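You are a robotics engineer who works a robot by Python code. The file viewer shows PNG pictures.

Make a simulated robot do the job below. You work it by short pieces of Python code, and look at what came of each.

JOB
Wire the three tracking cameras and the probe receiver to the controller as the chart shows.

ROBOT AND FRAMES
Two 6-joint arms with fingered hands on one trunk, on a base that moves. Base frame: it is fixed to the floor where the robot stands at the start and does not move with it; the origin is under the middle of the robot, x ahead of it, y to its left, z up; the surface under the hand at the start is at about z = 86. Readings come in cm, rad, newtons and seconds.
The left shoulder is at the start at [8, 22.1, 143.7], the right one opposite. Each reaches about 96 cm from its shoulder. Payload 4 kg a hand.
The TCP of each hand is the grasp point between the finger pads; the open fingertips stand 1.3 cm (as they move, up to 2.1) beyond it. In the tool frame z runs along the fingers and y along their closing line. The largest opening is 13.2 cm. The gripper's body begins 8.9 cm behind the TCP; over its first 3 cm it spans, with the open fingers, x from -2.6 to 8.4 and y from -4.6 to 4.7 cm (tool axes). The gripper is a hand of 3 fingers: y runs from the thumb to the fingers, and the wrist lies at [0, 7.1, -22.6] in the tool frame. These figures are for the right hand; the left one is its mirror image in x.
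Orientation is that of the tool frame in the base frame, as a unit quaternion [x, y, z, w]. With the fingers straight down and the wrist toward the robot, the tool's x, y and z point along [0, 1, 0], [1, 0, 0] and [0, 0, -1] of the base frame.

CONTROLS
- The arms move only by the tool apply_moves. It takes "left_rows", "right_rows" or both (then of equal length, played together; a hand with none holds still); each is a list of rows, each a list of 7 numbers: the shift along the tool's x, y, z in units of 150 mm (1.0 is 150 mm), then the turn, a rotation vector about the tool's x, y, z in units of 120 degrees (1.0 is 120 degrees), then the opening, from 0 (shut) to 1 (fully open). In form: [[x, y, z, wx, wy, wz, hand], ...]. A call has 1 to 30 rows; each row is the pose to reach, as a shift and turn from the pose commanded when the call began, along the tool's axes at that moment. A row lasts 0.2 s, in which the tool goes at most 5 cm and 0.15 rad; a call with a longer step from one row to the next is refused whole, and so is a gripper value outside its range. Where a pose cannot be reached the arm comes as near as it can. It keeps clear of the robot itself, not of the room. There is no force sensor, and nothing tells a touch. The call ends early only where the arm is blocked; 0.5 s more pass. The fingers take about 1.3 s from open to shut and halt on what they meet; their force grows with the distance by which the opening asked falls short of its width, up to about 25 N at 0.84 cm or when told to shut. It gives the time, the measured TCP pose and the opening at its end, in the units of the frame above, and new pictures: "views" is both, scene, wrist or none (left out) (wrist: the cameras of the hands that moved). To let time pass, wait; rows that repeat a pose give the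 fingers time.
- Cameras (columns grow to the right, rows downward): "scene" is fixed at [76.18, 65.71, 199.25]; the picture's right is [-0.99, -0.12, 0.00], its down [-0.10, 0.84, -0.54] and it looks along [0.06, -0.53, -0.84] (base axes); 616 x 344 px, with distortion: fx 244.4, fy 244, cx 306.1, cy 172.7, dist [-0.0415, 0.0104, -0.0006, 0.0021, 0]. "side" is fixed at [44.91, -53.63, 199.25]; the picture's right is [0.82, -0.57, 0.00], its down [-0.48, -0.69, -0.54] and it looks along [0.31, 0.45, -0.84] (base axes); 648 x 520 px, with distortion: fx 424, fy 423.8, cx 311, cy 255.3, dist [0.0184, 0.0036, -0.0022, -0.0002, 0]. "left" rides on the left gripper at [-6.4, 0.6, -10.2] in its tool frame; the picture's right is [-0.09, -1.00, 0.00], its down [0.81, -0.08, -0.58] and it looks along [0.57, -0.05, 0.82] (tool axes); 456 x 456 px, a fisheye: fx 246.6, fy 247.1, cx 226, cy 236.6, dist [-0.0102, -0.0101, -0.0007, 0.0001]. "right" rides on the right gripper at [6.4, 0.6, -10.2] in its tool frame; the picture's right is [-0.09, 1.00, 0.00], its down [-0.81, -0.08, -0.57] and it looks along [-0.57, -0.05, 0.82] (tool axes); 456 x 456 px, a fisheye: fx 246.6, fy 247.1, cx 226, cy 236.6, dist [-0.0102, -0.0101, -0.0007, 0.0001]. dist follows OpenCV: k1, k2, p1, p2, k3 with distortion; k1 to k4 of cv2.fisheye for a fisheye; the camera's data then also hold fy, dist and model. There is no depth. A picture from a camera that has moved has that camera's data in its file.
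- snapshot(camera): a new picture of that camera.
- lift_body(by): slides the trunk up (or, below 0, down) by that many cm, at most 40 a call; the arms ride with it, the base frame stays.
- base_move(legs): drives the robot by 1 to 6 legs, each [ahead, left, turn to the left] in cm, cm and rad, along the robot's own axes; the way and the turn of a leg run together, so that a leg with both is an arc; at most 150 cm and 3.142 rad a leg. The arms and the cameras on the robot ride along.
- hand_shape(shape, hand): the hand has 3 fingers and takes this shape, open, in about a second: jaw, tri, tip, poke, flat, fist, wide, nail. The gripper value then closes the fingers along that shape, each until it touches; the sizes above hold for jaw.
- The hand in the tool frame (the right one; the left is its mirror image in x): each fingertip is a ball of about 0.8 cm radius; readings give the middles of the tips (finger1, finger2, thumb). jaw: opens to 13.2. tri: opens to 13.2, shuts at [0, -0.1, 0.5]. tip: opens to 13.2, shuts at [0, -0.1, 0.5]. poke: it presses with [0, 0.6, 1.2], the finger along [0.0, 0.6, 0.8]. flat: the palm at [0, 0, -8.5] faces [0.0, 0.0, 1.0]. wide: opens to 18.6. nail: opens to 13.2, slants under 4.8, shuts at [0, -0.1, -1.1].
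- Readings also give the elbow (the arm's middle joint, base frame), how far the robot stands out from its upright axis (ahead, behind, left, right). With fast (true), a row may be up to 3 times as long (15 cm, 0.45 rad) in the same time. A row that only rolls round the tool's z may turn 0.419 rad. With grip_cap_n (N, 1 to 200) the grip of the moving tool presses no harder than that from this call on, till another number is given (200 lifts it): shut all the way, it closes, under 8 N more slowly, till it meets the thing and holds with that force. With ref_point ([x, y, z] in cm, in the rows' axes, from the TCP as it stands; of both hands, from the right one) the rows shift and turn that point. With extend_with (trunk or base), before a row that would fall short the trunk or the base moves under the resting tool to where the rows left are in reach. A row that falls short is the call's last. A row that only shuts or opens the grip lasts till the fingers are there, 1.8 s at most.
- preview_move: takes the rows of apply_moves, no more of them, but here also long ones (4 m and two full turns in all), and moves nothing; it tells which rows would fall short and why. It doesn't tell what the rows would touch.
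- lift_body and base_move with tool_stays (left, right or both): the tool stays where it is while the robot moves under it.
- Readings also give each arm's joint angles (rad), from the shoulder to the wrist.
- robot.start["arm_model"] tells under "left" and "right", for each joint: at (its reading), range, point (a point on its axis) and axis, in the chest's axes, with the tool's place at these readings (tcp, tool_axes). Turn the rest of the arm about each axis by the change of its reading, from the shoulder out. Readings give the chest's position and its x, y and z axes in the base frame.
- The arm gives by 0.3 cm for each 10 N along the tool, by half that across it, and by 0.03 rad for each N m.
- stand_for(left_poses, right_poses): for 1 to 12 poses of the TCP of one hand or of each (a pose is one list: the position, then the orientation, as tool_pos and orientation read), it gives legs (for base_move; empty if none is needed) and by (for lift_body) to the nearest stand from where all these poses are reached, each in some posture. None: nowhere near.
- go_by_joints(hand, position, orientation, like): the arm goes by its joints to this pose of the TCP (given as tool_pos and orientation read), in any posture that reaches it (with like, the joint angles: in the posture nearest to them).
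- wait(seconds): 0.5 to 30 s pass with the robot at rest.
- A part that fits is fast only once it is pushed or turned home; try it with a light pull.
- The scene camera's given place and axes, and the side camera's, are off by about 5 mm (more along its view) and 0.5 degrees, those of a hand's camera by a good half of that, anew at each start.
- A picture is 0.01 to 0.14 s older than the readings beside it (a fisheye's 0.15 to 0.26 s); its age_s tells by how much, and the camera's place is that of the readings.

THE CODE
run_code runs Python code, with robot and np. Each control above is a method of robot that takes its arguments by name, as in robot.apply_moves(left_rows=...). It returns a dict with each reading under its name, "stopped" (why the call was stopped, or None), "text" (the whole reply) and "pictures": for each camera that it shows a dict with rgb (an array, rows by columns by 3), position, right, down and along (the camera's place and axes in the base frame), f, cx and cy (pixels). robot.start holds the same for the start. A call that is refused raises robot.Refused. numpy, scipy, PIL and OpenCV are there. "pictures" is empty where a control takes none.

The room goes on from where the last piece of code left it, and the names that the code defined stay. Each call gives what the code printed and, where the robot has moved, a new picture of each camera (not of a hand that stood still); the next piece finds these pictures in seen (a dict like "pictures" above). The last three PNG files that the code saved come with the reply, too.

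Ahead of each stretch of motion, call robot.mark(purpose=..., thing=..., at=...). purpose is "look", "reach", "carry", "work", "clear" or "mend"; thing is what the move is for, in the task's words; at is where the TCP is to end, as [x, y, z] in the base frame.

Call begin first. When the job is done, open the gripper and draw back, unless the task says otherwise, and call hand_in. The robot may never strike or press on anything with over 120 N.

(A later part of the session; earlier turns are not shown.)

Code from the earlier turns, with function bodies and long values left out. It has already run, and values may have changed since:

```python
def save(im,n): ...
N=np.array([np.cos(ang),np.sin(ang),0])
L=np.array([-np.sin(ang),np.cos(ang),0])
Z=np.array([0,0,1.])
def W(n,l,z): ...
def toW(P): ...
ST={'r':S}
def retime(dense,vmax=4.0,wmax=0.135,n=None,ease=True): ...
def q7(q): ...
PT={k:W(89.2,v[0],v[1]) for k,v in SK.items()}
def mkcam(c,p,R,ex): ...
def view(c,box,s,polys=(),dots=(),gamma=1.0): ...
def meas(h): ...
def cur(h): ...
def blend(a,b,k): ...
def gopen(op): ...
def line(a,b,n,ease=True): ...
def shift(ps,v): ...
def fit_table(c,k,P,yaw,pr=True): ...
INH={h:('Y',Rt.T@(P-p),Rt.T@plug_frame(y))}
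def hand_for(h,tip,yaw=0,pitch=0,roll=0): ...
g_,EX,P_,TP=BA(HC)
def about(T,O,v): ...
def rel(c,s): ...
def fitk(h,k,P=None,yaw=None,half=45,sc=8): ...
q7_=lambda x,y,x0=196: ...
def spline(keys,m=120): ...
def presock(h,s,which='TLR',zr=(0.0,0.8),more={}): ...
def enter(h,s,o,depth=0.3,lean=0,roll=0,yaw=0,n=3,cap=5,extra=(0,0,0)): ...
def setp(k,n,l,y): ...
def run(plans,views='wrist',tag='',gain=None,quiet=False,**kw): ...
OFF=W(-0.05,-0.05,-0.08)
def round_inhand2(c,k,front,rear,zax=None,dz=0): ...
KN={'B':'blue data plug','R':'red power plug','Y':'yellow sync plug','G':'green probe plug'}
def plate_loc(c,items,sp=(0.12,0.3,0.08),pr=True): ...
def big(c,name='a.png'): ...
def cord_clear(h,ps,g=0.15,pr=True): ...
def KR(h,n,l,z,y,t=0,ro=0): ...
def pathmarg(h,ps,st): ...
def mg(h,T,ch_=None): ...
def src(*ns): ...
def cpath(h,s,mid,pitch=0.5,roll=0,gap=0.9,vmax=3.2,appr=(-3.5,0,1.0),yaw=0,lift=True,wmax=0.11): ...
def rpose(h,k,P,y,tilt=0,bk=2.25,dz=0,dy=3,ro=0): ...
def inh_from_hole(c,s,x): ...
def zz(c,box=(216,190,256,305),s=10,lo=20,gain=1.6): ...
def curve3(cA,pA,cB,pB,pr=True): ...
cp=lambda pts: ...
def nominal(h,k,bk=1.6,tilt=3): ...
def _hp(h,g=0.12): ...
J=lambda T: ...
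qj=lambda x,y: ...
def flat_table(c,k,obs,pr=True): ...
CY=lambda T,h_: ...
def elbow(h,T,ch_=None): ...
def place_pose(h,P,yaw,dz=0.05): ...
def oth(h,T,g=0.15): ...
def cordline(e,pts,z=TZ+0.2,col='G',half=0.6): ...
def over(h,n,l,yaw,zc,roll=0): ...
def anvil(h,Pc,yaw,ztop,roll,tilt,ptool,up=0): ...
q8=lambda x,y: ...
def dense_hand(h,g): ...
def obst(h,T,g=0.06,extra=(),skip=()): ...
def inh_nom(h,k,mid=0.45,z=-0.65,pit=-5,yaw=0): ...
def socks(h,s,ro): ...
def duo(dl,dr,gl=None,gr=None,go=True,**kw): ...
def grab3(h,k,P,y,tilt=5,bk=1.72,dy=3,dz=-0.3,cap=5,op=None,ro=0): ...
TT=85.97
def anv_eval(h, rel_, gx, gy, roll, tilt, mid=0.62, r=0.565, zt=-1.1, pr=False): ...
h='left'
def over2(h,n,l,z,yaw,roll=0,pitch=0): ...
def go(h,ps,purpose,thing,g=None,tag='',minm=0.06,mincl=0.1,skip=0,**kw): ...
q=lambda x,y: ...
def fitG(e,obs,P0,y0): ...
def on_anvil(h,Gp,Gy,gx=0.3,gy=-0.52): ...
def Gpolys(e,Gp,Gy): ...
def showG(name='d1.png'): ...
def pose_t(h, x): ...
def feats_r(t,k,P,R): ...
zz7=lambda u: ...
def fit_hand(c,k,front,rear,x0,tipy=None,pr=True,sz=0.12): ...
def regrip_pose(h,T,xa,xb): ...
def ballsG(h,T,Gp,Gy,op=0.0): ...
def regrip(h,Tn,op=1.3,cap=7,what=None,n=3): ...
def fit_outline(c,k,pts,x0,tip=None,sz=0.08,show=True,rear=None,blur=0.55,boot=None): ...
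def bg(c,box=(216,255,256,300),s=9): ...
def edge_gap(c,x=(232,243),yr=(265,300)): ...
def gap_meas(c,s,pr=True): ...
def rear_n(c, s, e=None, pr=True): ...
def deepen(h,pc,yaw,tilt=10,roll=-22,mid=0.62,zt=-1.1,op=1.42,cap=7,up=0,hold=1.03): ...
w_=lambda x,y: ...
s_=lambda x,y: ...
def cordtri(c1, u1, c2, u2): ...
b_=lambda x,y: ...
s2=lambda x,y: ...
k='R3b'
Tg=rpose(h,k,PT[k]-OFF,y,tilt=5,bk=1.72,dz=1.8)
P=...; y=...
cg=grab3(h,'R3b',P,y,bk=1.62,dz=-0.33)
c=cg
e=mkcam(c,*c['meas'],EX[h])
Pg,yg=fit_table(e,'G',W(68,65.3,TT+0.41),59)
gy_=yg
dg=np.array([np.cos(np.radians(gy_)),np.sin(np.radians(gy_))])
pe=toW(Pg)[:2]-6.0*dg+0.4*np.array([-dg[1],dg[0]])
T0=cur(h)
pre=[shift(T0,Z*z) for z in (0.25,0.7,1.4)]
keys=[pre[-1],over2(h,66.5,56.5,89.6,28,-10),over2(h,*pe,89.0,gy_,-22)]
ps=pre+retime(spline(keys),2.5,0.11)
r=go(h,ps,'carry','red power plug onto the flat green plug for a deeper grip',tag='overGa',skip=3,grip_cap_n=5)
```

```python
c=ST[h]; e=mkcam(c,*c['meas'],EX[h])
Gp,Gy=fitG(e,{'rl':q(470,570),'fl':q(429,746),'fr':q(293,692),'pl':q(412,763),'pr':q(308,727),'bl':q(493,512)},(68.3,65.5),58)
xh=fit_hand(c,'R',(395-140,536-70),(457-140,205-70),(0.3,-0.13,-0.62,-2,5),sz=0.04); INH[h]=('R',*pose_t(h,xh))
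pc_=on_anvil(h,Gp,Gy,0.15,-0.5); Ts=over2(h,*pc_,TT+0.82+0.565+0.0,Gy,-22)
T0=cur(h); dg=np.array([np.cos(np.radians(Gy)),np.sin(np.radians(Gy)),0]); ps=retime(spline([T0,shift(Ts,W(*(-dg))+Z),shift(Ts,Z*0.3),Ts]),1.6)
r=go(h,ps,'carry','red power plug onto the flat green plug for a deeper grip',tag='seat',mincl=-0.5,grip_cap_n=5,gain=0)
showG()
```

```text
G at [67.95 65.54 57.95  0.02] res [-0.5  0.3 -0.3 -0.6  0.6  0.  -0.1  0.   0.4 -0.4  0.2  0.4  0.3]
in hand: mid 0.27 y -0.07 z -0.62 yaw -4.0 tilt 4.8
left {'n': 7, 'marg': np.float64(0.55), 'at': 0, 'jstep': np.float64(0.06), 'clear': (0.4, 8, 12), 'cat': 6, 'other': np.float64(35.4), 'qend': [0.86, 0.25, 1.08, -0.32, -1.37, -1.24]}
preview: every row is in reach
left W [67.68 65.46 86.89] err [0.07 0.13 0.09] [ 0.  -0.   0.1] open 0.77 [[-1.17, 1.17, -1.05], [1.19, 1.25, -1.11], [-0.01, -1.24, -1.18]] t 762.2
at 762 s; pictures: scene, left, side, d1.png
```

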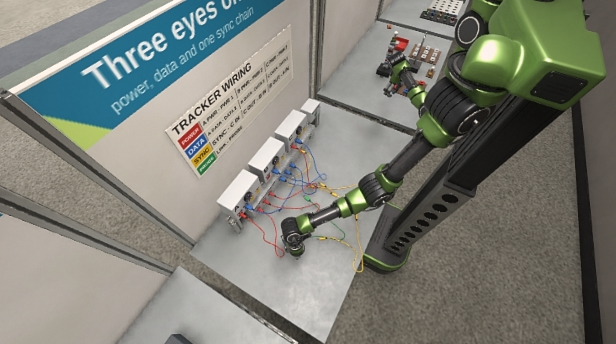

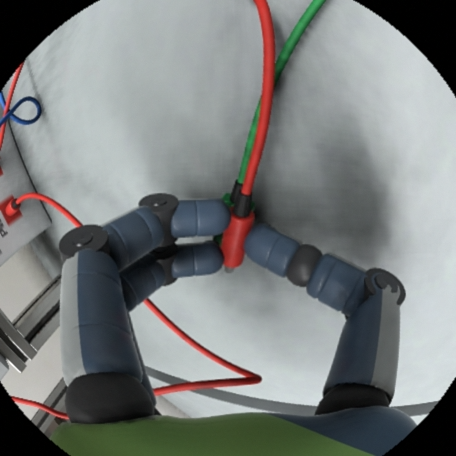

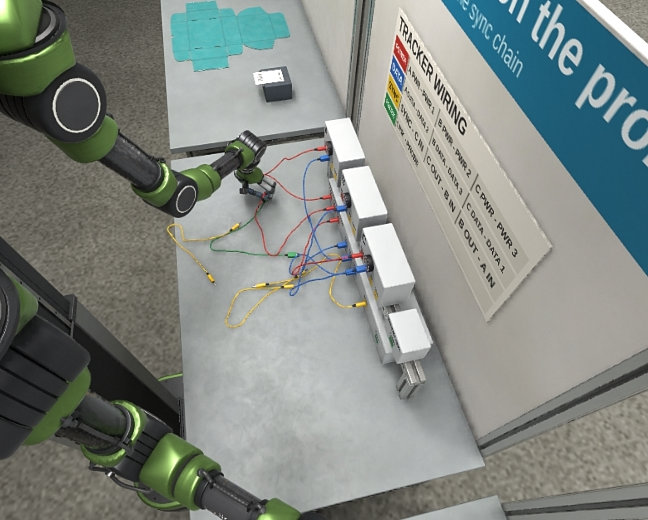

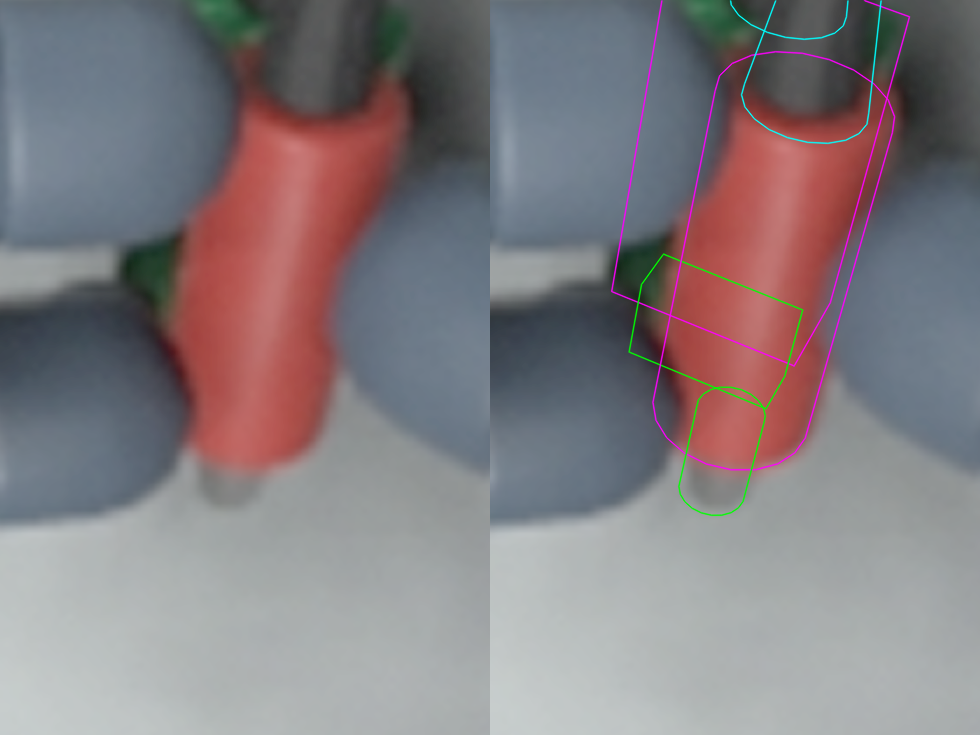

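```python
cg=deepen(h,pc_,Gy,tilt=10,mid=0.76,zt=-1.08,op=1.38,hold=1.0)
```

```text
move [-0.04 -0.39 -0.53] tool [-0.4  -0.06  0.52] turn [-0.2  5.2  4. ]
left W [67.69 65.21 86.43] err [0.13 0.28 0.16] [-0.   0.2  0.1] open 1.48  t 764.2
left W [67.67 65.1  86.36] err [0.1  0.17 0.09] [-0.1  0.2  0.1] open 1.24  t 765.5
[[-1.22, 1.49, -1.19], [1.18, 1.2, -1.23], [0.04, -1.34, -1.3]]
at 765 s; pictures: scene, left, side, d1.png
```

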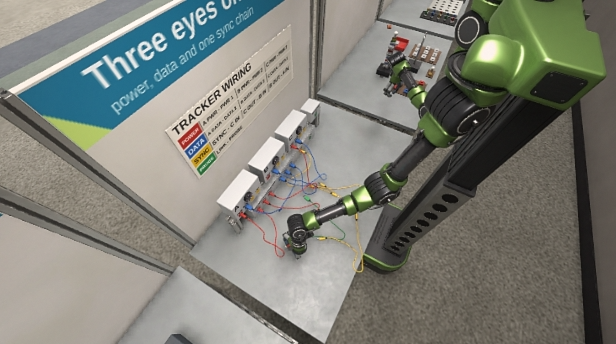

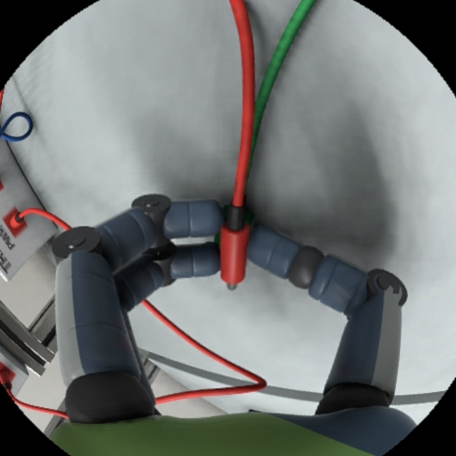

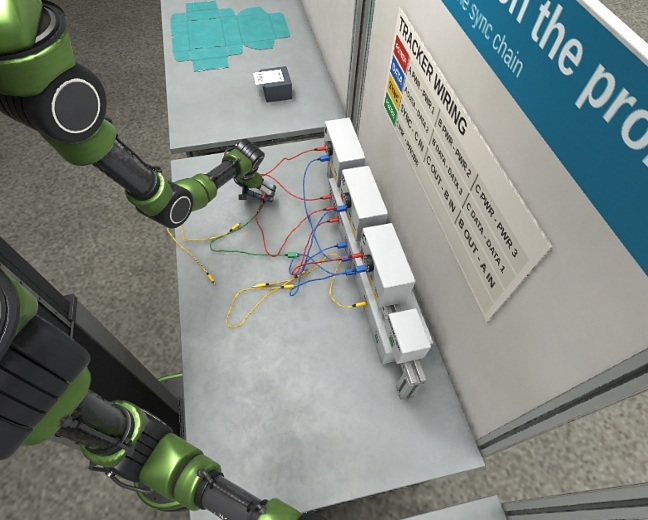

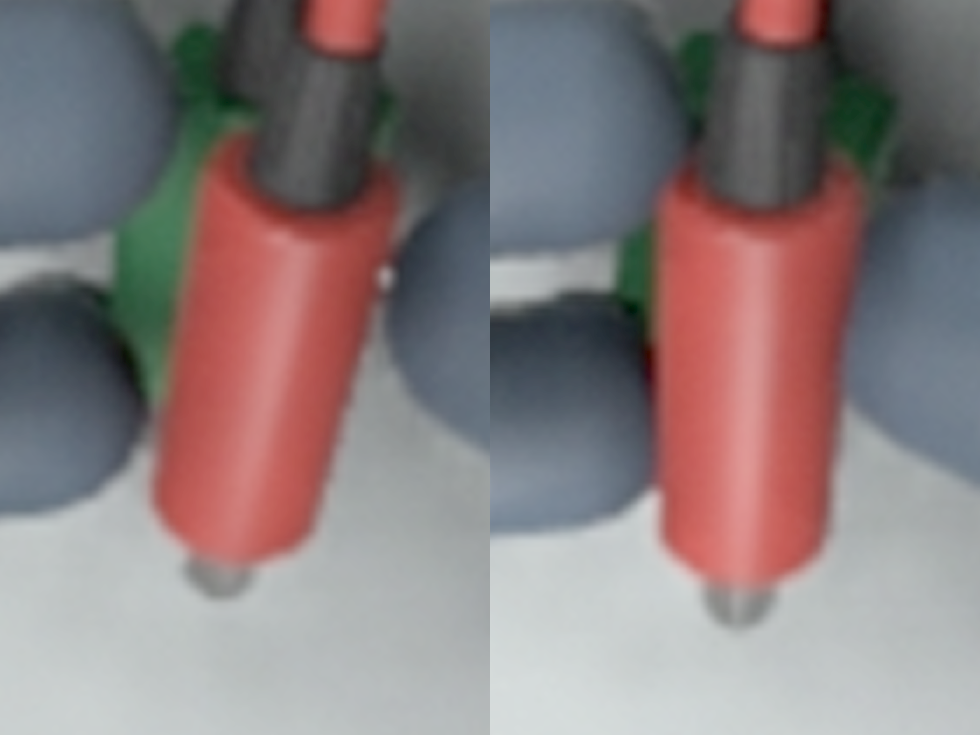

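```python
xh=fit_hand(cg,'R',(742,587),(766,222),(0.75,-0.05,-1.22,3,0),sz=0.05)
T0=cur(h); Pv=T0[0]+T0[1]@np.array([0.75,0,-1.25]); T1=shift(about(T0,Pv,T0[1][:,1]*12),Z*0.0)
print(toW(T0[1][:,2]).round(2),toW(T1[1][:,2]).round(2),ballsG(h,cg['meas'],Gp,Gy),ballsG(h,(T1[0]+cg['meas'][0]-T0[0],T1[1]),Gp,Gy))
robot.mark(purpose='reach',thing='firmer grip on the red power plug',at=T1[0].tolist())
r=run({h:(line(T0,T1,3),None)},tag='tilt',gain=0); c=ST[h]
save(np.hstack([view(x,(196,200,266,305),7,gamma=0.6) for x in (cg,c)]),'d1.png'); print(ST['r']['left_fingertips'])
```

```text
in hand: mid 0.71 y -0.01 z -1.22 yaw 2.7 tilt -4.3
[ 0.4  -0.05 -0.91] [ 0.49  0.13 -0.86] {'th': (0.11, 0.22), 'ff': (0.41, 1.23), 'rf': (0.22, 0.87)} {'th': (0.02, 0.07), 'ff': (0.5, 1.32), 'rf': (-0.12, 0.51)}
left W [67.79 65.24 86.52] err [0.05 0.07 0.33] [-0.2 -0.3 -0.1] open 1.18  t 766.7
[[-1.21, 1.3, -1.31], [1.22, 1.25, -1.04], [0.04, -1.42, -1.25]]
at 767 s; pictures: scene, left, side, d1.png
```

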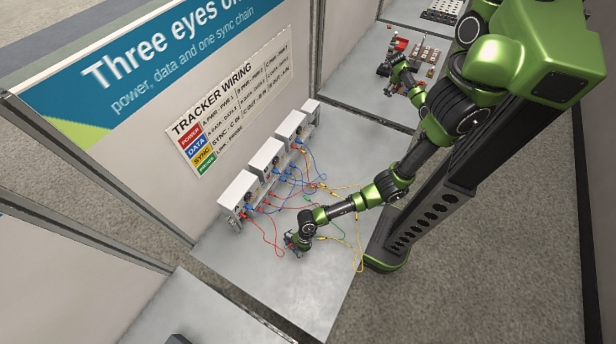

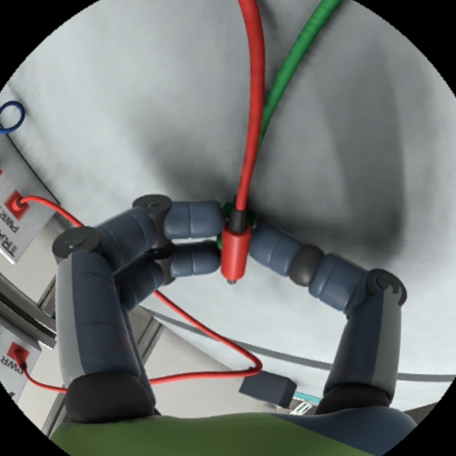

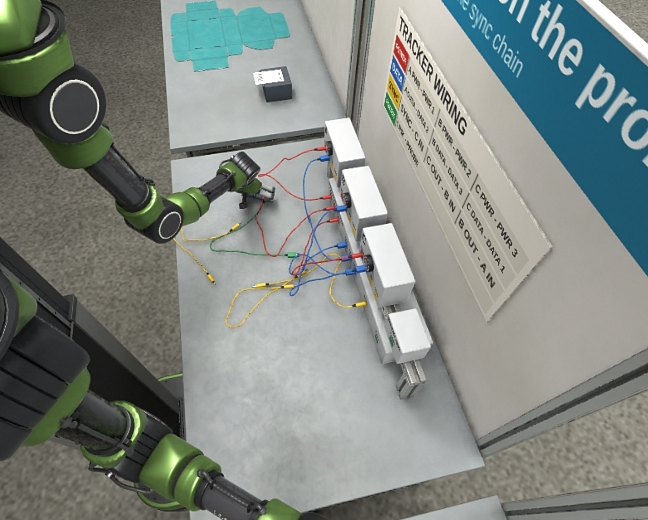

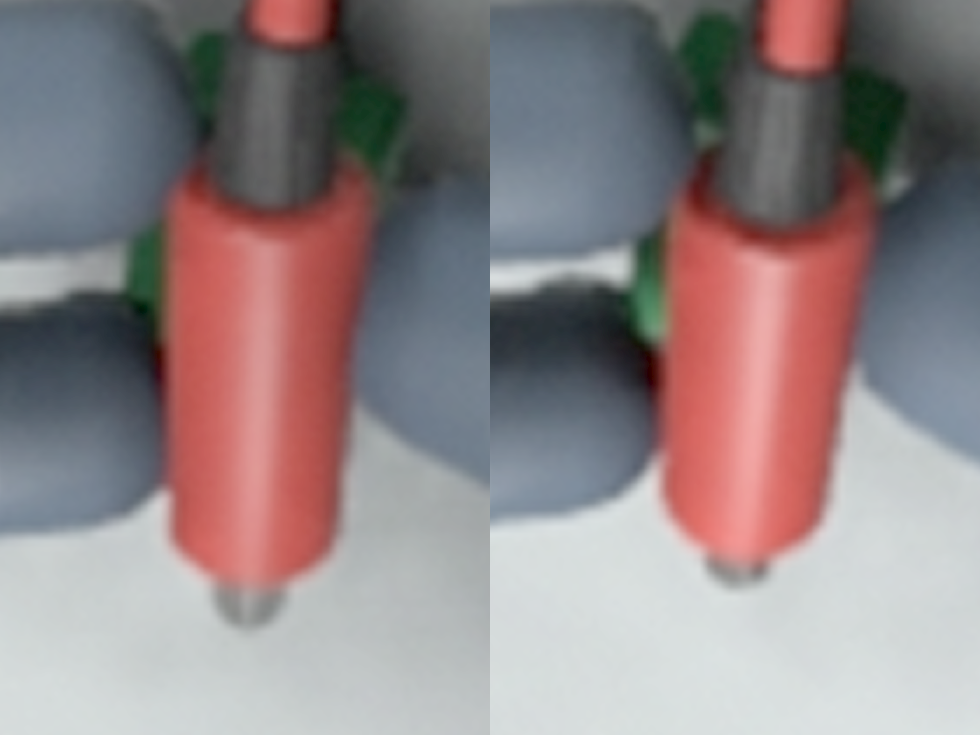

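```python
s='BPWR'; T0=cur(h); pre=[shift(T0,W(-0.03,0.02,0.4)),shift(T0,W(-0.08,0.05,0.95)),shift(T0,W(-0.1,0.05,1.6))]
robot.mark(purpose='carry',thing='red power plug to B PWR',at=W(86,46.65,102).tolist())
r=run({h:(pre+[pre[-1]],[gopen(1.0)]*2+[0,0])},tag='lift',gain=0,grip_cap_n=8); cg=c; c=ST[h]
save(np.hstack([view(x,(196,200,266,305),7,gamma=0.6) for x in (cg,c)]),'d1.png')
```

```text
left W [67.59 65.1  87.64] err [-0.06 -0.12 -0.15] [-0.3 -0.2 -0.1] open 1.0 [[-1.18, 1.27, -1.05], [1.13, 1.25, -1.16], [0.04, -1.21, -1.34]] t 768.0
at 768 s; pictures: scene, left, side, d1.png
```

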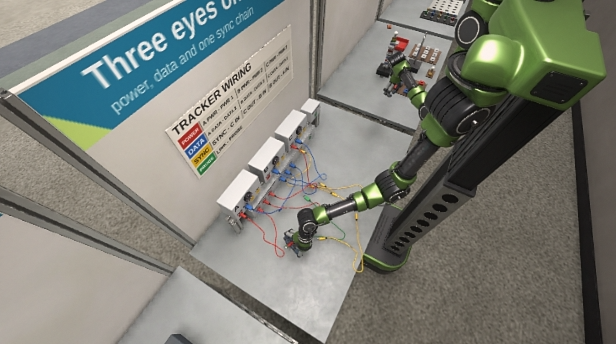

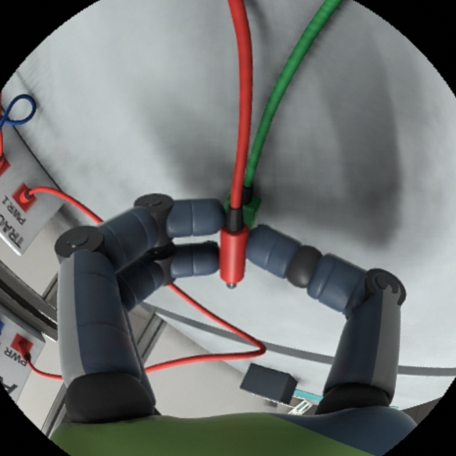

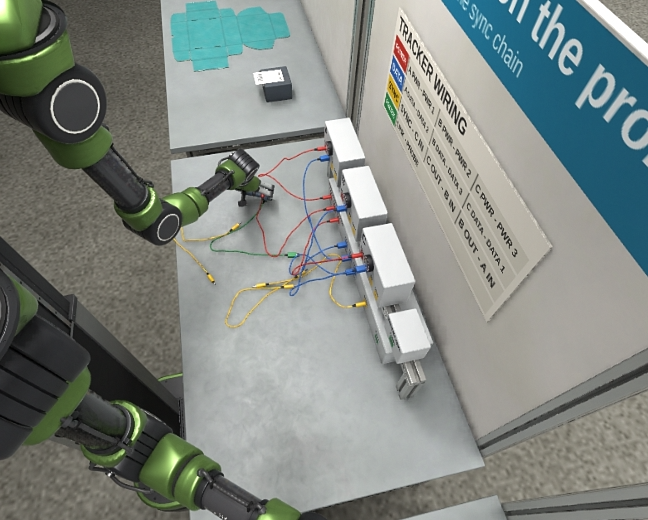

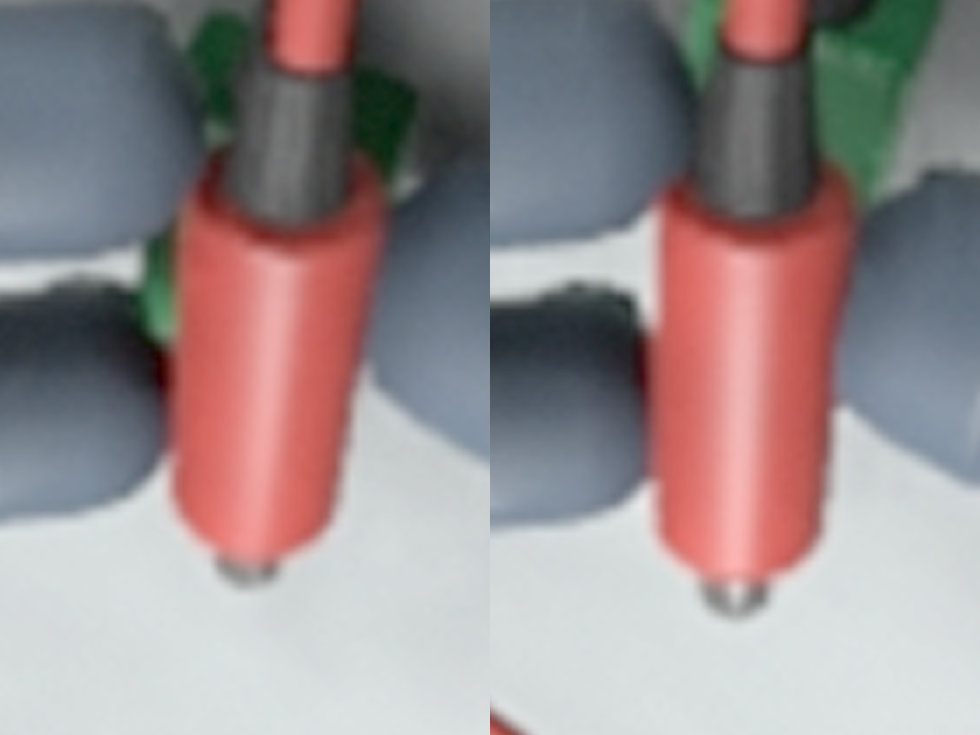

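```python
xh=fit_outline(c,'R',[(168,200),(168,320),(164,510),(190,555),(240,580),(300,570),(330,535),(345,330),(367,200),(345,168)],(0.72,-0.05,-1.18,3,1),tip=(244,617),rear=(265,236),sz=0.04)
INH[h]=('R',*pose_t(h,xh))
for ro in(-24,-28):
  for dep,pit in((0.0,1),(0.35,3),(0.85,4),(0.85,7)):
    T=hand_for(h,PT['BPWR']+dep*N,0,0,ro); Pv=T[0]+T[1]@np.array([0.6,0,-1.2]); T=about(T,Pv,-L*pit); print(ro,dep,pit,obst(h,T),round(mg(h,T),2),'lean %.1f'%np.degrees(np.arcsin(T[1][:,2]@N)))
```

```text
in hand: mid 0.67 y 0.02 z -1.21 yaw 3.4 tilt -0.7 res [-0.3  0.   0.   0.6 -0.3 -0.3  0.1  1.  -0.6 -0.7  0.1 -0.3  0.1 -1.
 -0.2 -0. ]
-24 0.0 1 {'tip': 0.95, 'face': -0.06, 'lens': 0.47, 'BDATA': 0.67} 0.46 lean 0.2
-24 0.35 3 {'tip': 0.61, 'face': -0.14, 'lens': 0.38, 'BDATA': 0.67} 0.48 lean 2.0
-24 0.85 4 {'tip': 0.12, 'face': -0.5, 'lens': 0.23, 'BDATA': 0.68} 0.5 lean 2.9
-24 0.85 7 {'tip': 0.14, 'face': -0.08, 'lens': 0.32, 'BDATA': 0.69} 0.54 lean 5.7
-28 0.0 1 {'tip': 0.95, 'face': -0.07, 'lens': 0.78, 'BDATA': 0.85} 0.45 lean 0.2
-28 0.35 3 {'tip': 0.62, 'face': -0.16, 'lens': 0.71, 'BDATA': 0.86} 0.48 lean 1.9
-28 0.85 4 {'tip': 0.13, 'face': -0.53, 'lens': 0.59, 'BDATA': 0.86} 0.5 lean 2.8
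-28 0.85 7 {'tip': 0.15, 'face': -0.14, 'lens': 0.67, 'BDATA': 0.87} 0.53 lean 5.5
at 768 s; pictures: d2.png
```

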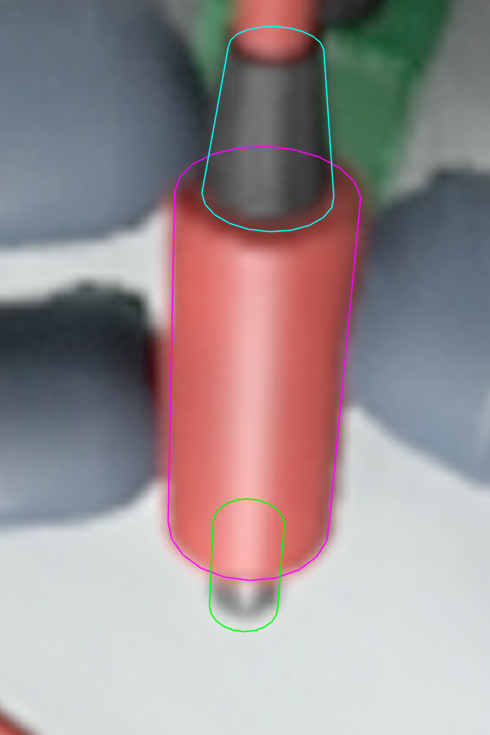

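```python
Tp=hand_for(h,PT[s]-0.9*N-OFF,0,3.5,-26); T0=cur(h); print('lean %.1f'%np.degrees(np.arcsin(Tp[1][:,2]@N)),obst(h,Tp),obst(h,shift(Tp,1.2*N)))
keys=[T0,over2(h,68.5,61.5,93.5,45,-22,14),over2(h,72,53,100,20,-24,9),over2(h,78,48.3,103,4,-26,5),shift(Tp,W(-2.5,0.3,0.5)),Tp]
ps=retime(spline(keys),3.0,0.11); cc=cord_clear(h,ps,g=0.08); print([min(obst(h,p).values()) for p in ps[-4:]])
r=go(h,ps,'carry','red power plug to B PWR',g=0,tag='preBPWR',grip_cap_n=9)
if r: c=presock(h,s)
```

```text
lean 2.4 {'tip': 1.81, 'face': 0.57, 'lens': 1.4, 'BDATA': 0.77} {'tip': 0.61, 'face': -0.09, 'lens': 0.61, 'BDATA': 0.77}
{'B1': (1.6, 15, 7), 'B2': (14.1, 15, 6), 'B3': (7.2, 11, 15), 'R2': (11.2, 15, 12)} of 16
[5.52, 2.81, 1.17, 0.57]
left {'n': 16, 'marg': np.float64(0.41), 'at': 12, 'jstep': np.float64(0.12), 'clear': (0.3, 1, 24), 'cat': 15, 'other': np.float64(32.8), 'qend': [0.37, 0.39, 1.31, -0.19, -1.53, -2.0]}
preview: every row is in reach
left W [ 85.53  46.3  101.69] err [-0.06  0.07  0.02] [-0.3 -0.2 -0.1] open 0.83 [[-1.17, 1.19, -1.24], [1.2, 1.21, -1.01], [0.04, -1.21, -1.34]] t 771.6
loc-cmd [ 0.02  0.01 -0.04] loc-meas [ 0.05 -0.02 -0.05] res {'T': -0.0, 'L': 0.01, 'R': 0.01}
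tip-socket [-0.86  0.1   0.06] yaw -0.1 pitch 3.7 roll -26.2 lean 2.5
at 772 s; pictures: scene, left, side, d1.png
```

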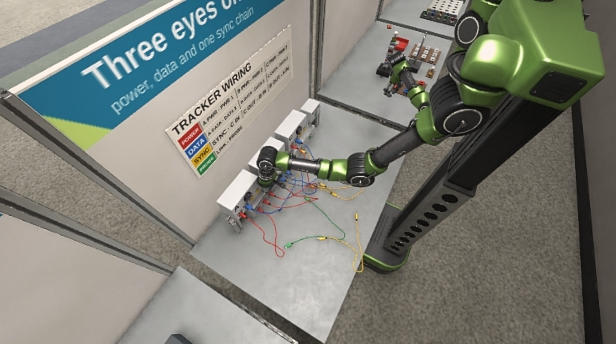

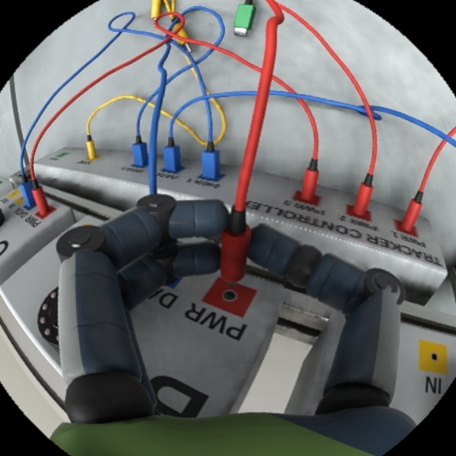

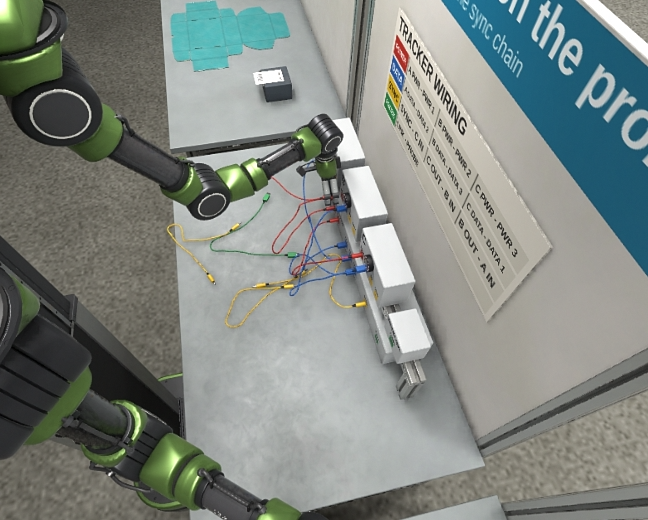

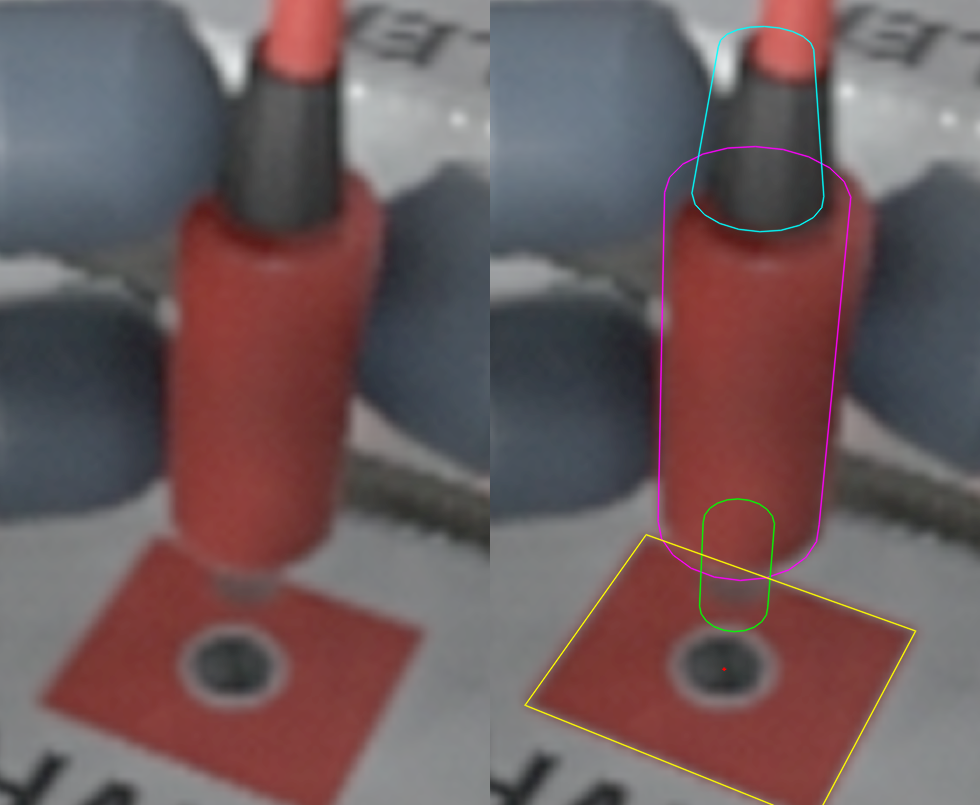

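```python
for z0 in(-1.15,-1.3,-1.45):
    xh=fit_outline(c,'R',[(182,215),(172,330),(170,510),(192,552),(245,576),(300,567),(332,530),(356,380),(383,215),(360,175)],(0.67,-0.05,z0,3,4),tip=(246,605),rear=(282,252),sz=0.03)
    INH[h]=('R',*pose_t(h,xh)); o=rel(c,s)
```

```text
in hand: mid 0.69 y -0.04 z -1.19 yaw 2.0 tilt 3.0 res [-0.4 -0.9  0.3  0.1 -0.3 -0.2  0.2  0.  -0.6 -0.9 -0.  -0.2  0.1 -1.1
 -0.5 -0. ]
tip-socket [-0.83  0.03 -0.08] yaw -3.0 pitch 1.0 roll -26.1 lean 2.5
in hand: mid 0.59 y -0.02 z -1.32 yaw 2.1 tilt 4.2 res [-0.2 -0.7  0.4  0.2 -0.1 -0.1  0.3  0.2 -0.4 -0.7 -0.  -0.4  0.1 -0.9
 -0.3  0. ]
tip-socket [-0.94  0.06 -0.01] yaw -3.5 pitch -0.2 roll -26.1 lean 2.5
in hand: mid 0.49 y -0.01 z -1.45 yaw 2.2 tilt 5.4 res [ 0.1 -0.5  0.5  0.4  0.   0.   0.4  0.4 -0.2 -0.5 -0.  -0.6  0.1 -0.7
  0.   0. ]
tip-socket [-1.05  0.1   0.06] yaw -3.9 pitch -1.3 roll -26.1 lean 2.5
at 772 s; pictures: d2.png
```

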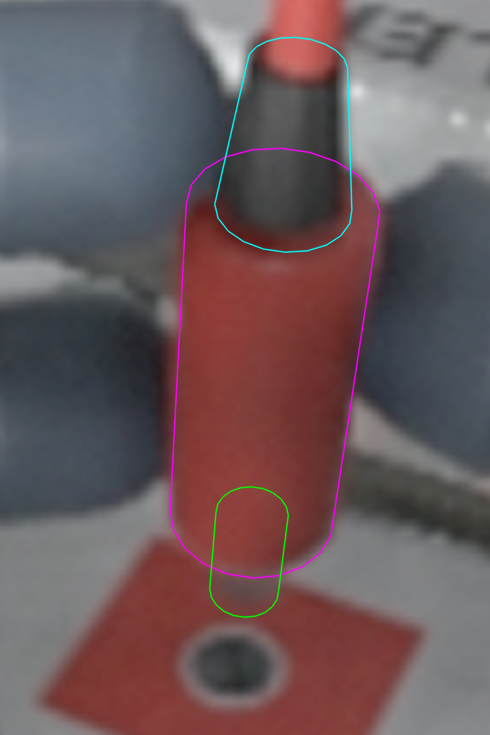

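```python
xh=np.array([0.62,-0.025,-1.28,2.1,3.8]); INH[h]=('R',*pose_t(h,xh)); o=rel(c,s)
c=enter(h,s,o,depth=0.22,lean=1.5,yaw=2.5,n=3,cap=9,extra=(0,0,0.02)); big(c)
e=plate_loc(c,{s:dict(which='TL',zr=(-0.3,0.7))}); rel(c,s); print(obst(h,c['loc']))
```

```text
tip-socket [-0.91  0.05 -0.03] yaw -3.3 pitch 0.2 roll -26.1 lean 2.5
clear (0.2, 1, 24, 0.49)
left W [ 86.63  46.12 101.66] err [-0.11  0.03 -0.01] [ 0.  -0.1 -0. ] open 0.83 [[-1.17, 1.19, -1.24], [1.2, 1.21, -1.01], [0.04, -1.21, -1.34]] t 773.4
loc-cmd [-0.14 -0.01 -0.07] loc-meas [-0.03 -0.04 -0.07] res {'T': -0.0, 'L': -0.0}
tip-socket [ 0.06 -0.02 -0.02] yaw -0.7 pitch 1.7 roll -25.9 lean 5.0
{'tip': 0.82, 'face': 0.42, 'lens': 0.67, 'BDATA': 0.65}
at 773 s; pictures: scene, left, side, d1.png, a.png
```

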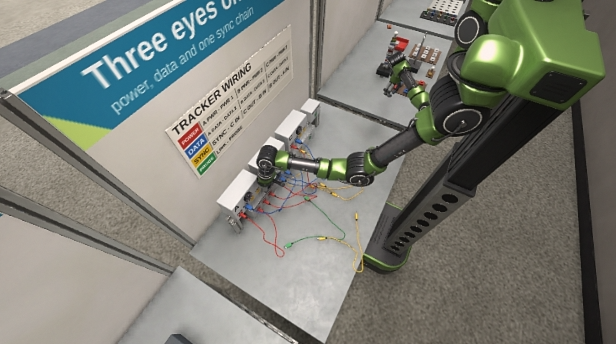

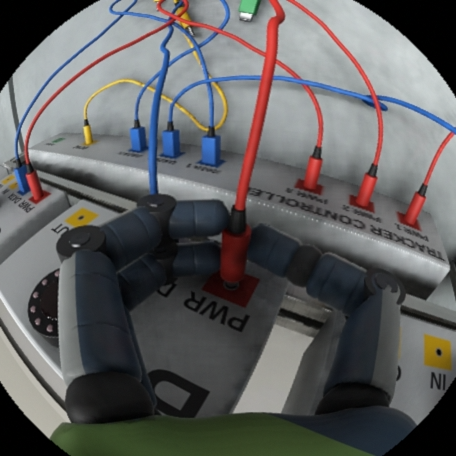

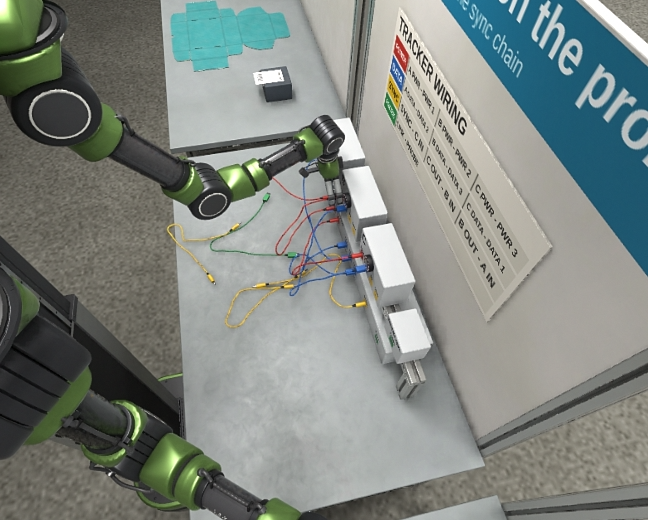

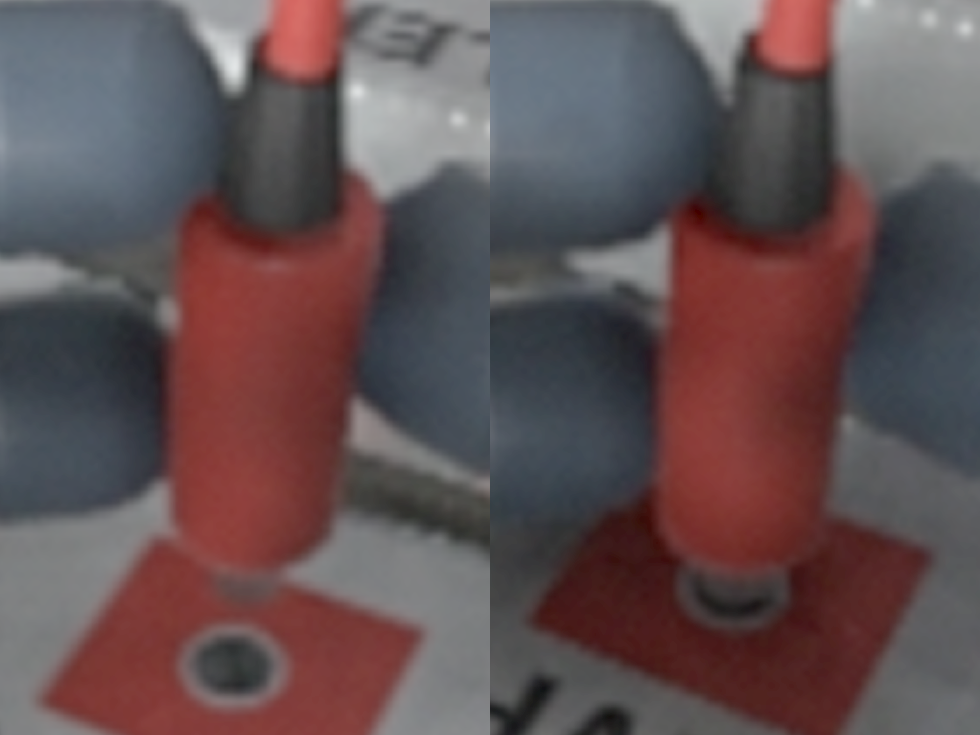

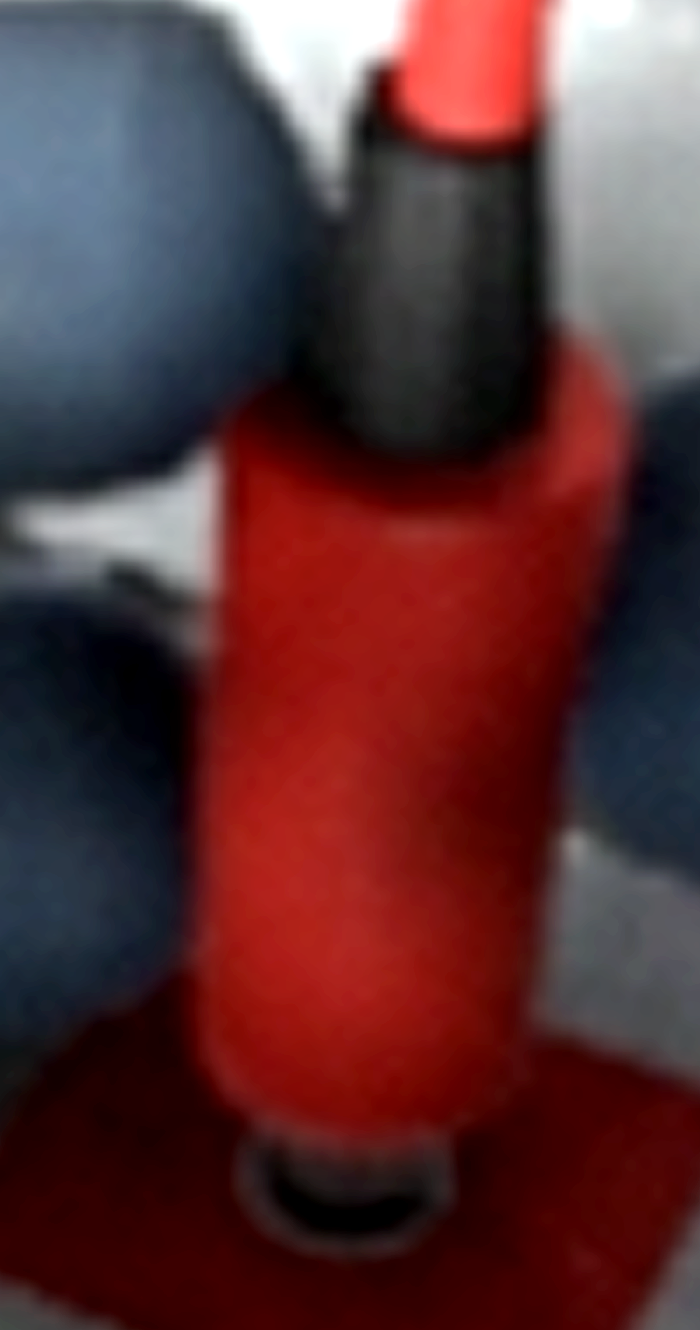

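```python
def push(h,lst,cap=10,px=0.6):
    # lst of (shift in W, turn about tool y in deg (lean), rows); pivot between thumb and front finger
    T0=cur(h); ps=[]; sg=1 if h=='left' else -1
    for dv,lean,n in lst:
        Pv=T0[0]+T0[1]@np.array([px*sg,0,-1.2]); T1=shift(about(T0,Pv,T0[1][:,1]*lean*sg),W(*dv)); ps+=line(T0,T1,n,False); T0=T1
    c0=ST[h]; r=run({h:(ps,0)},tag='ins',grip_cap_n=cap); c=ST[h]
    save(np.hstack([view(x,(196,200,266,305),7,gamma=0.5) for x in (c0,c)]),'d1.png'); return c
def state(c,s,which='TL',zr=(-0.3,0.7)):
    h=c['name']; e=plate_loc(c,{s:dict(which=which,zr=zr)}); gap_meas(c,s); rel(c,s); print(obst(h,c['loc']))
    k,Pt,Rp=INH[h]; G_=c['loc'][0]+c['loc'][1]@(Pt-Rp[:,0]*(abs(Pt[0])-0.6)); print('pinch off axis',toW(G_-PT[s])[1:].round(2))
robot.mark(purpose='work',thing='red power plug into B PWR',at=(cur(h)[0]+W(0.4,0,0.06)).tolist())
c=push(h,[((0.22,0,0.04),0,2),((0.25,0,0.05),2,2)]); state(c,s)
```

```text
left W [ 87.03  46.18 101.68] err [-0.22  0.09 -0.06] [0.2 0.2 0.1] open 0.82 [[-1.17, 1.19, -1.24], [1.2, 1.21, -1.01], [-0.02, -1.09, -1.37]] t 774.7
loc-cmd [-0.27 -0.01 -0.14] loc-meas [-0.05 -0.1  -0.08] res {'T': -0.0, 'L': 0.0}
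BPWR plate edge 1.08 (1.08) body 0.14 slope 0.78 -> gap 0.51
tip-socket [0.4  0.02 0.07] yaw 0.2 pitch 3.2 roll -25.8 lean 6.8
{'tip': 0.47, 'face': 0.46, 'lens': 0.53, 'BDATA': 0.68}
pinch off axis [ 0.01 -0.06]
at 775 s; pictures: scene, left, side, d1.png
```

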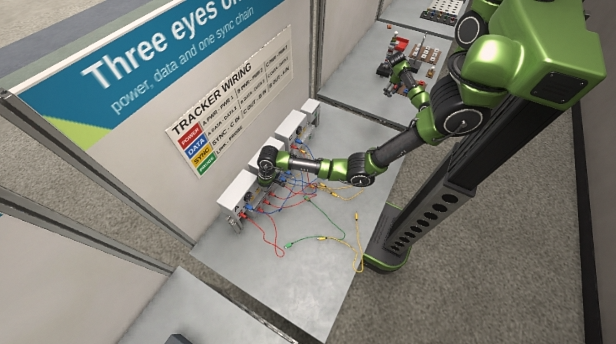

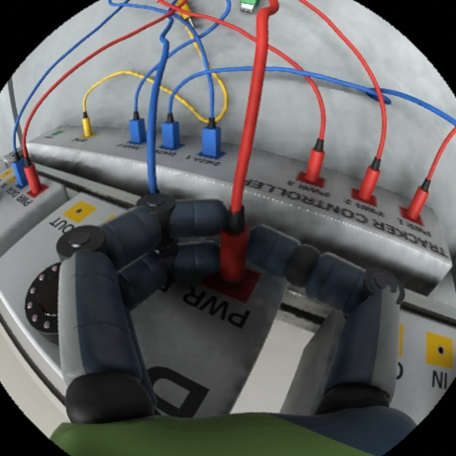

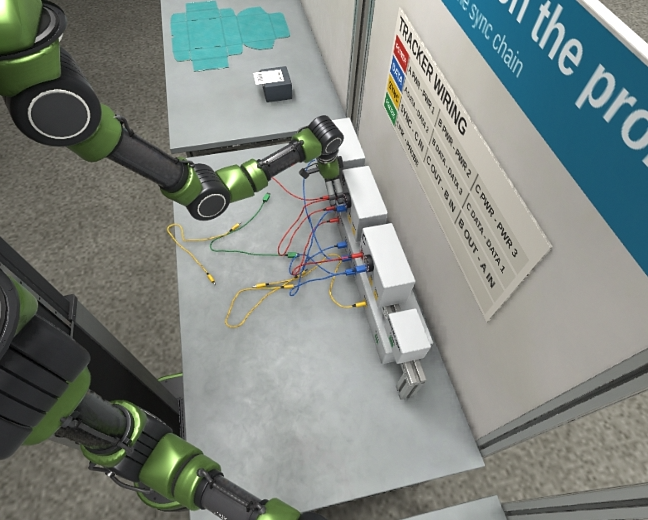

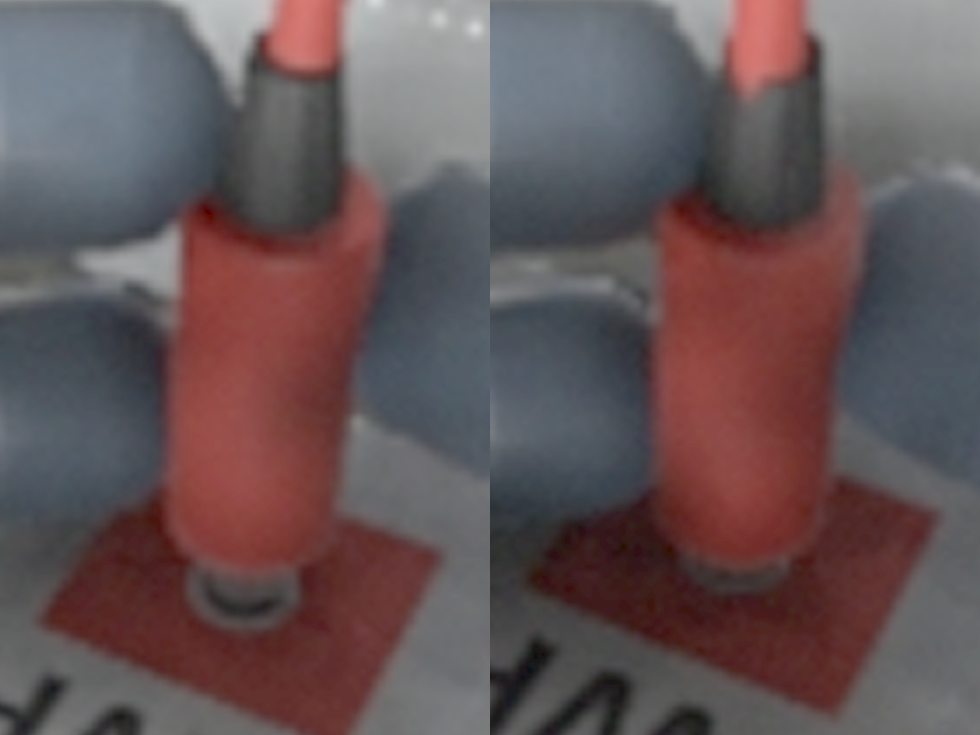

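```python
robot.mark(purpose='work',thing='press red power plug home in B PWR',at=(cur(h)[0]+W(0.65,0,0.14)).tolist())
c=push(h,[((0.05,0,0.08),0.7,1),((0.55,0,0.07),1.5,4)],cap=11); state(c,s)
```

```text
left W [ 87.56  46.14 101.72] err [-0.34  0.07 -0.15] [ 0.   0.2 -0.1] open 0.74 [[-1.17, 1.19, -1.24], [1.2, 1.21, -1.01], [-0.02, -1.09, -1.37]] t 776.4
loc-cmd [-0.38 -0.   -0.23] loc-meas [-0.04 -0.07 -0.07] res {'T': -0.0, 'L': 0.0}
BPWR plate edge 1.07 (1.08) body 0.36 slope 0.77 -> gap 0.23
tip-socket [0.87 0.06 0.21] yaw 1.1 pitch 5.3 roll -26.1 lean 9.0
{'tip': -0.02, 'face': 0.16, 'lens': 0.41, 'BDATA': 0.59}
pinch off axis [0.01 0.  ]
at 776 s; pictures: scene, left, side, d1.png
```

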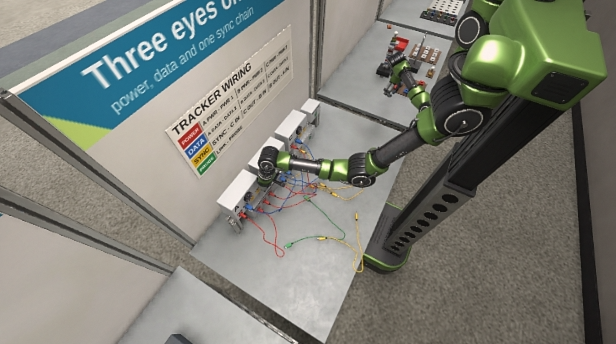

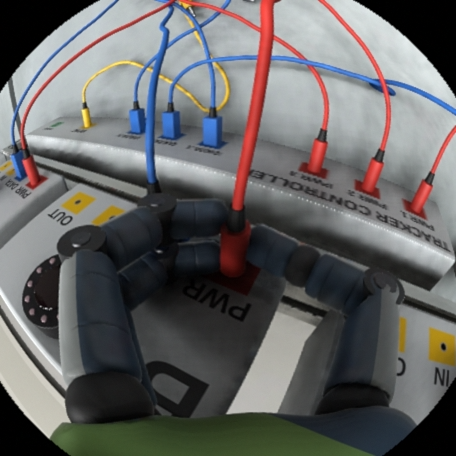

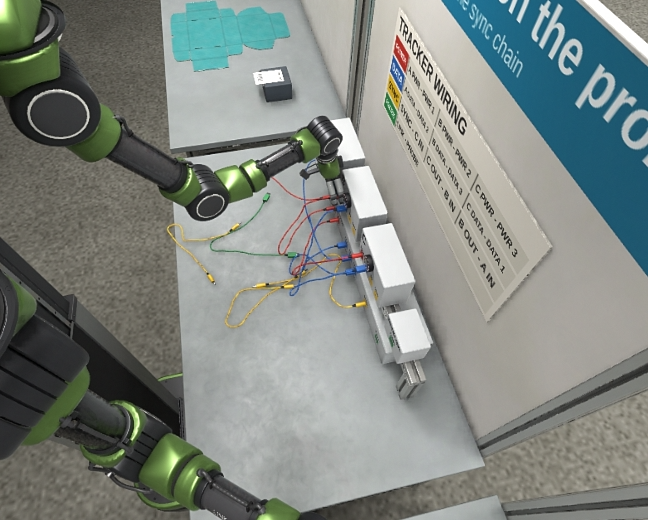

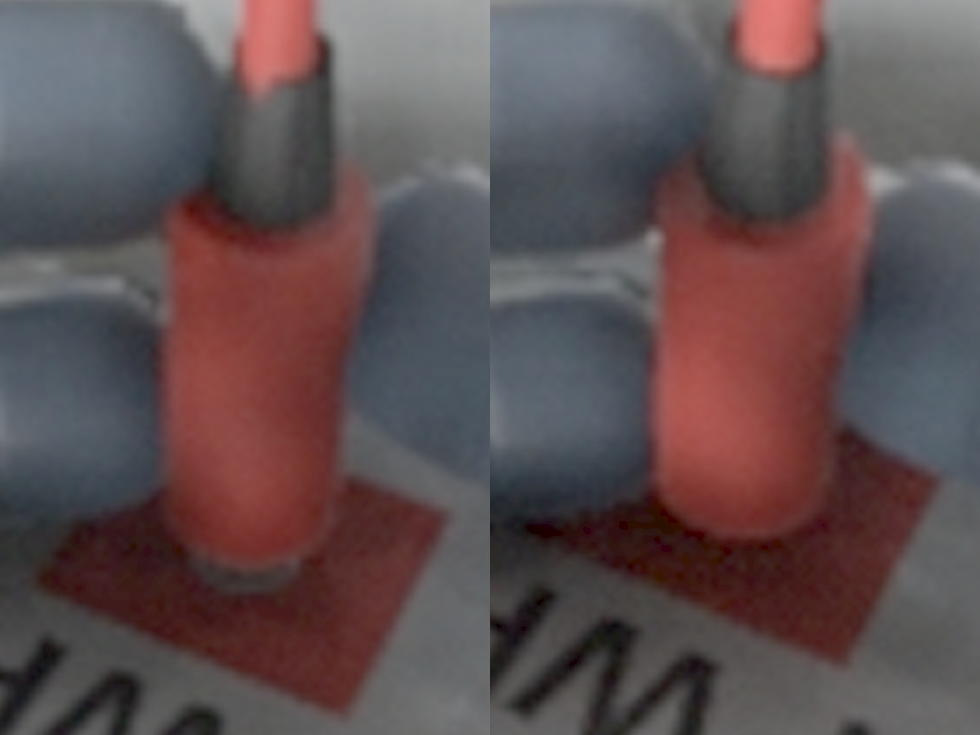

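```python
def slide_back(h,back=0.4,op=1.1,dz=0.0,yaw=0,cap=11,shut=False):
    T0=cur(h); c0=ST[h]; err=toW(c0['loc'][0]-OFF-T0[0]) if 'loc' in c0 else toW(meas(h)[0]-T0[0]); print('err',err.round(2))
    T1=shift(T0,W(err[0],0,err[2]*0.8)); Pv=T1[0]+T1[1]@np.array([0,0,-1.2]); T2=shift(about(T1,Pv,Z*yaw),W(-back,0,dz))
    robot.mark(purpose='reach',thing='grip farther back on the '+KN[INH[h][0]],at=T2[0].tolist())
    r=run({h:([blend(T0,T1,0.6),T1,T1,T1]+line(T1,T2,3,False),[0,0]+[gopen(op)]*5)},tag='slide',gain=0); c=ST[h]
    save(np.hstack([view(x,(196,200,266,305),7,gamma=0.5) for x in (c0,c)]),'d1.png'); return c
c=slide_back(h,0.42,1.1,yaw=-3); plate_loc(c,{s:dict(which='TL',zr=(-0.3,0.7))}); gap_meas(c,s); print(ST['r']['left_fingertips'])
```

```text
err [-0.33  0.05 -0.15]
left W [ 87.3   46.12 101.82] err [0.18 0.05 0.06] [-0.1  0.   0.1] open 1.23  t 778.5
loc-cmd [ 0.12 -0.08 -0.03] loc-meas [-0.06 -0.12 -0.09] res {'T': 0.0, 'L': 0.0}
BPWR plate edge 1.09 (1.10) body 0.31 slope 0.78 -> gap 0.29
[[-1.24, 1.52, -1.19], [1.14, 1.37, -0.97], [-0.03, -1.39, -1.26]]
at 779 s; pictures: scene, left, side, d1.png
```

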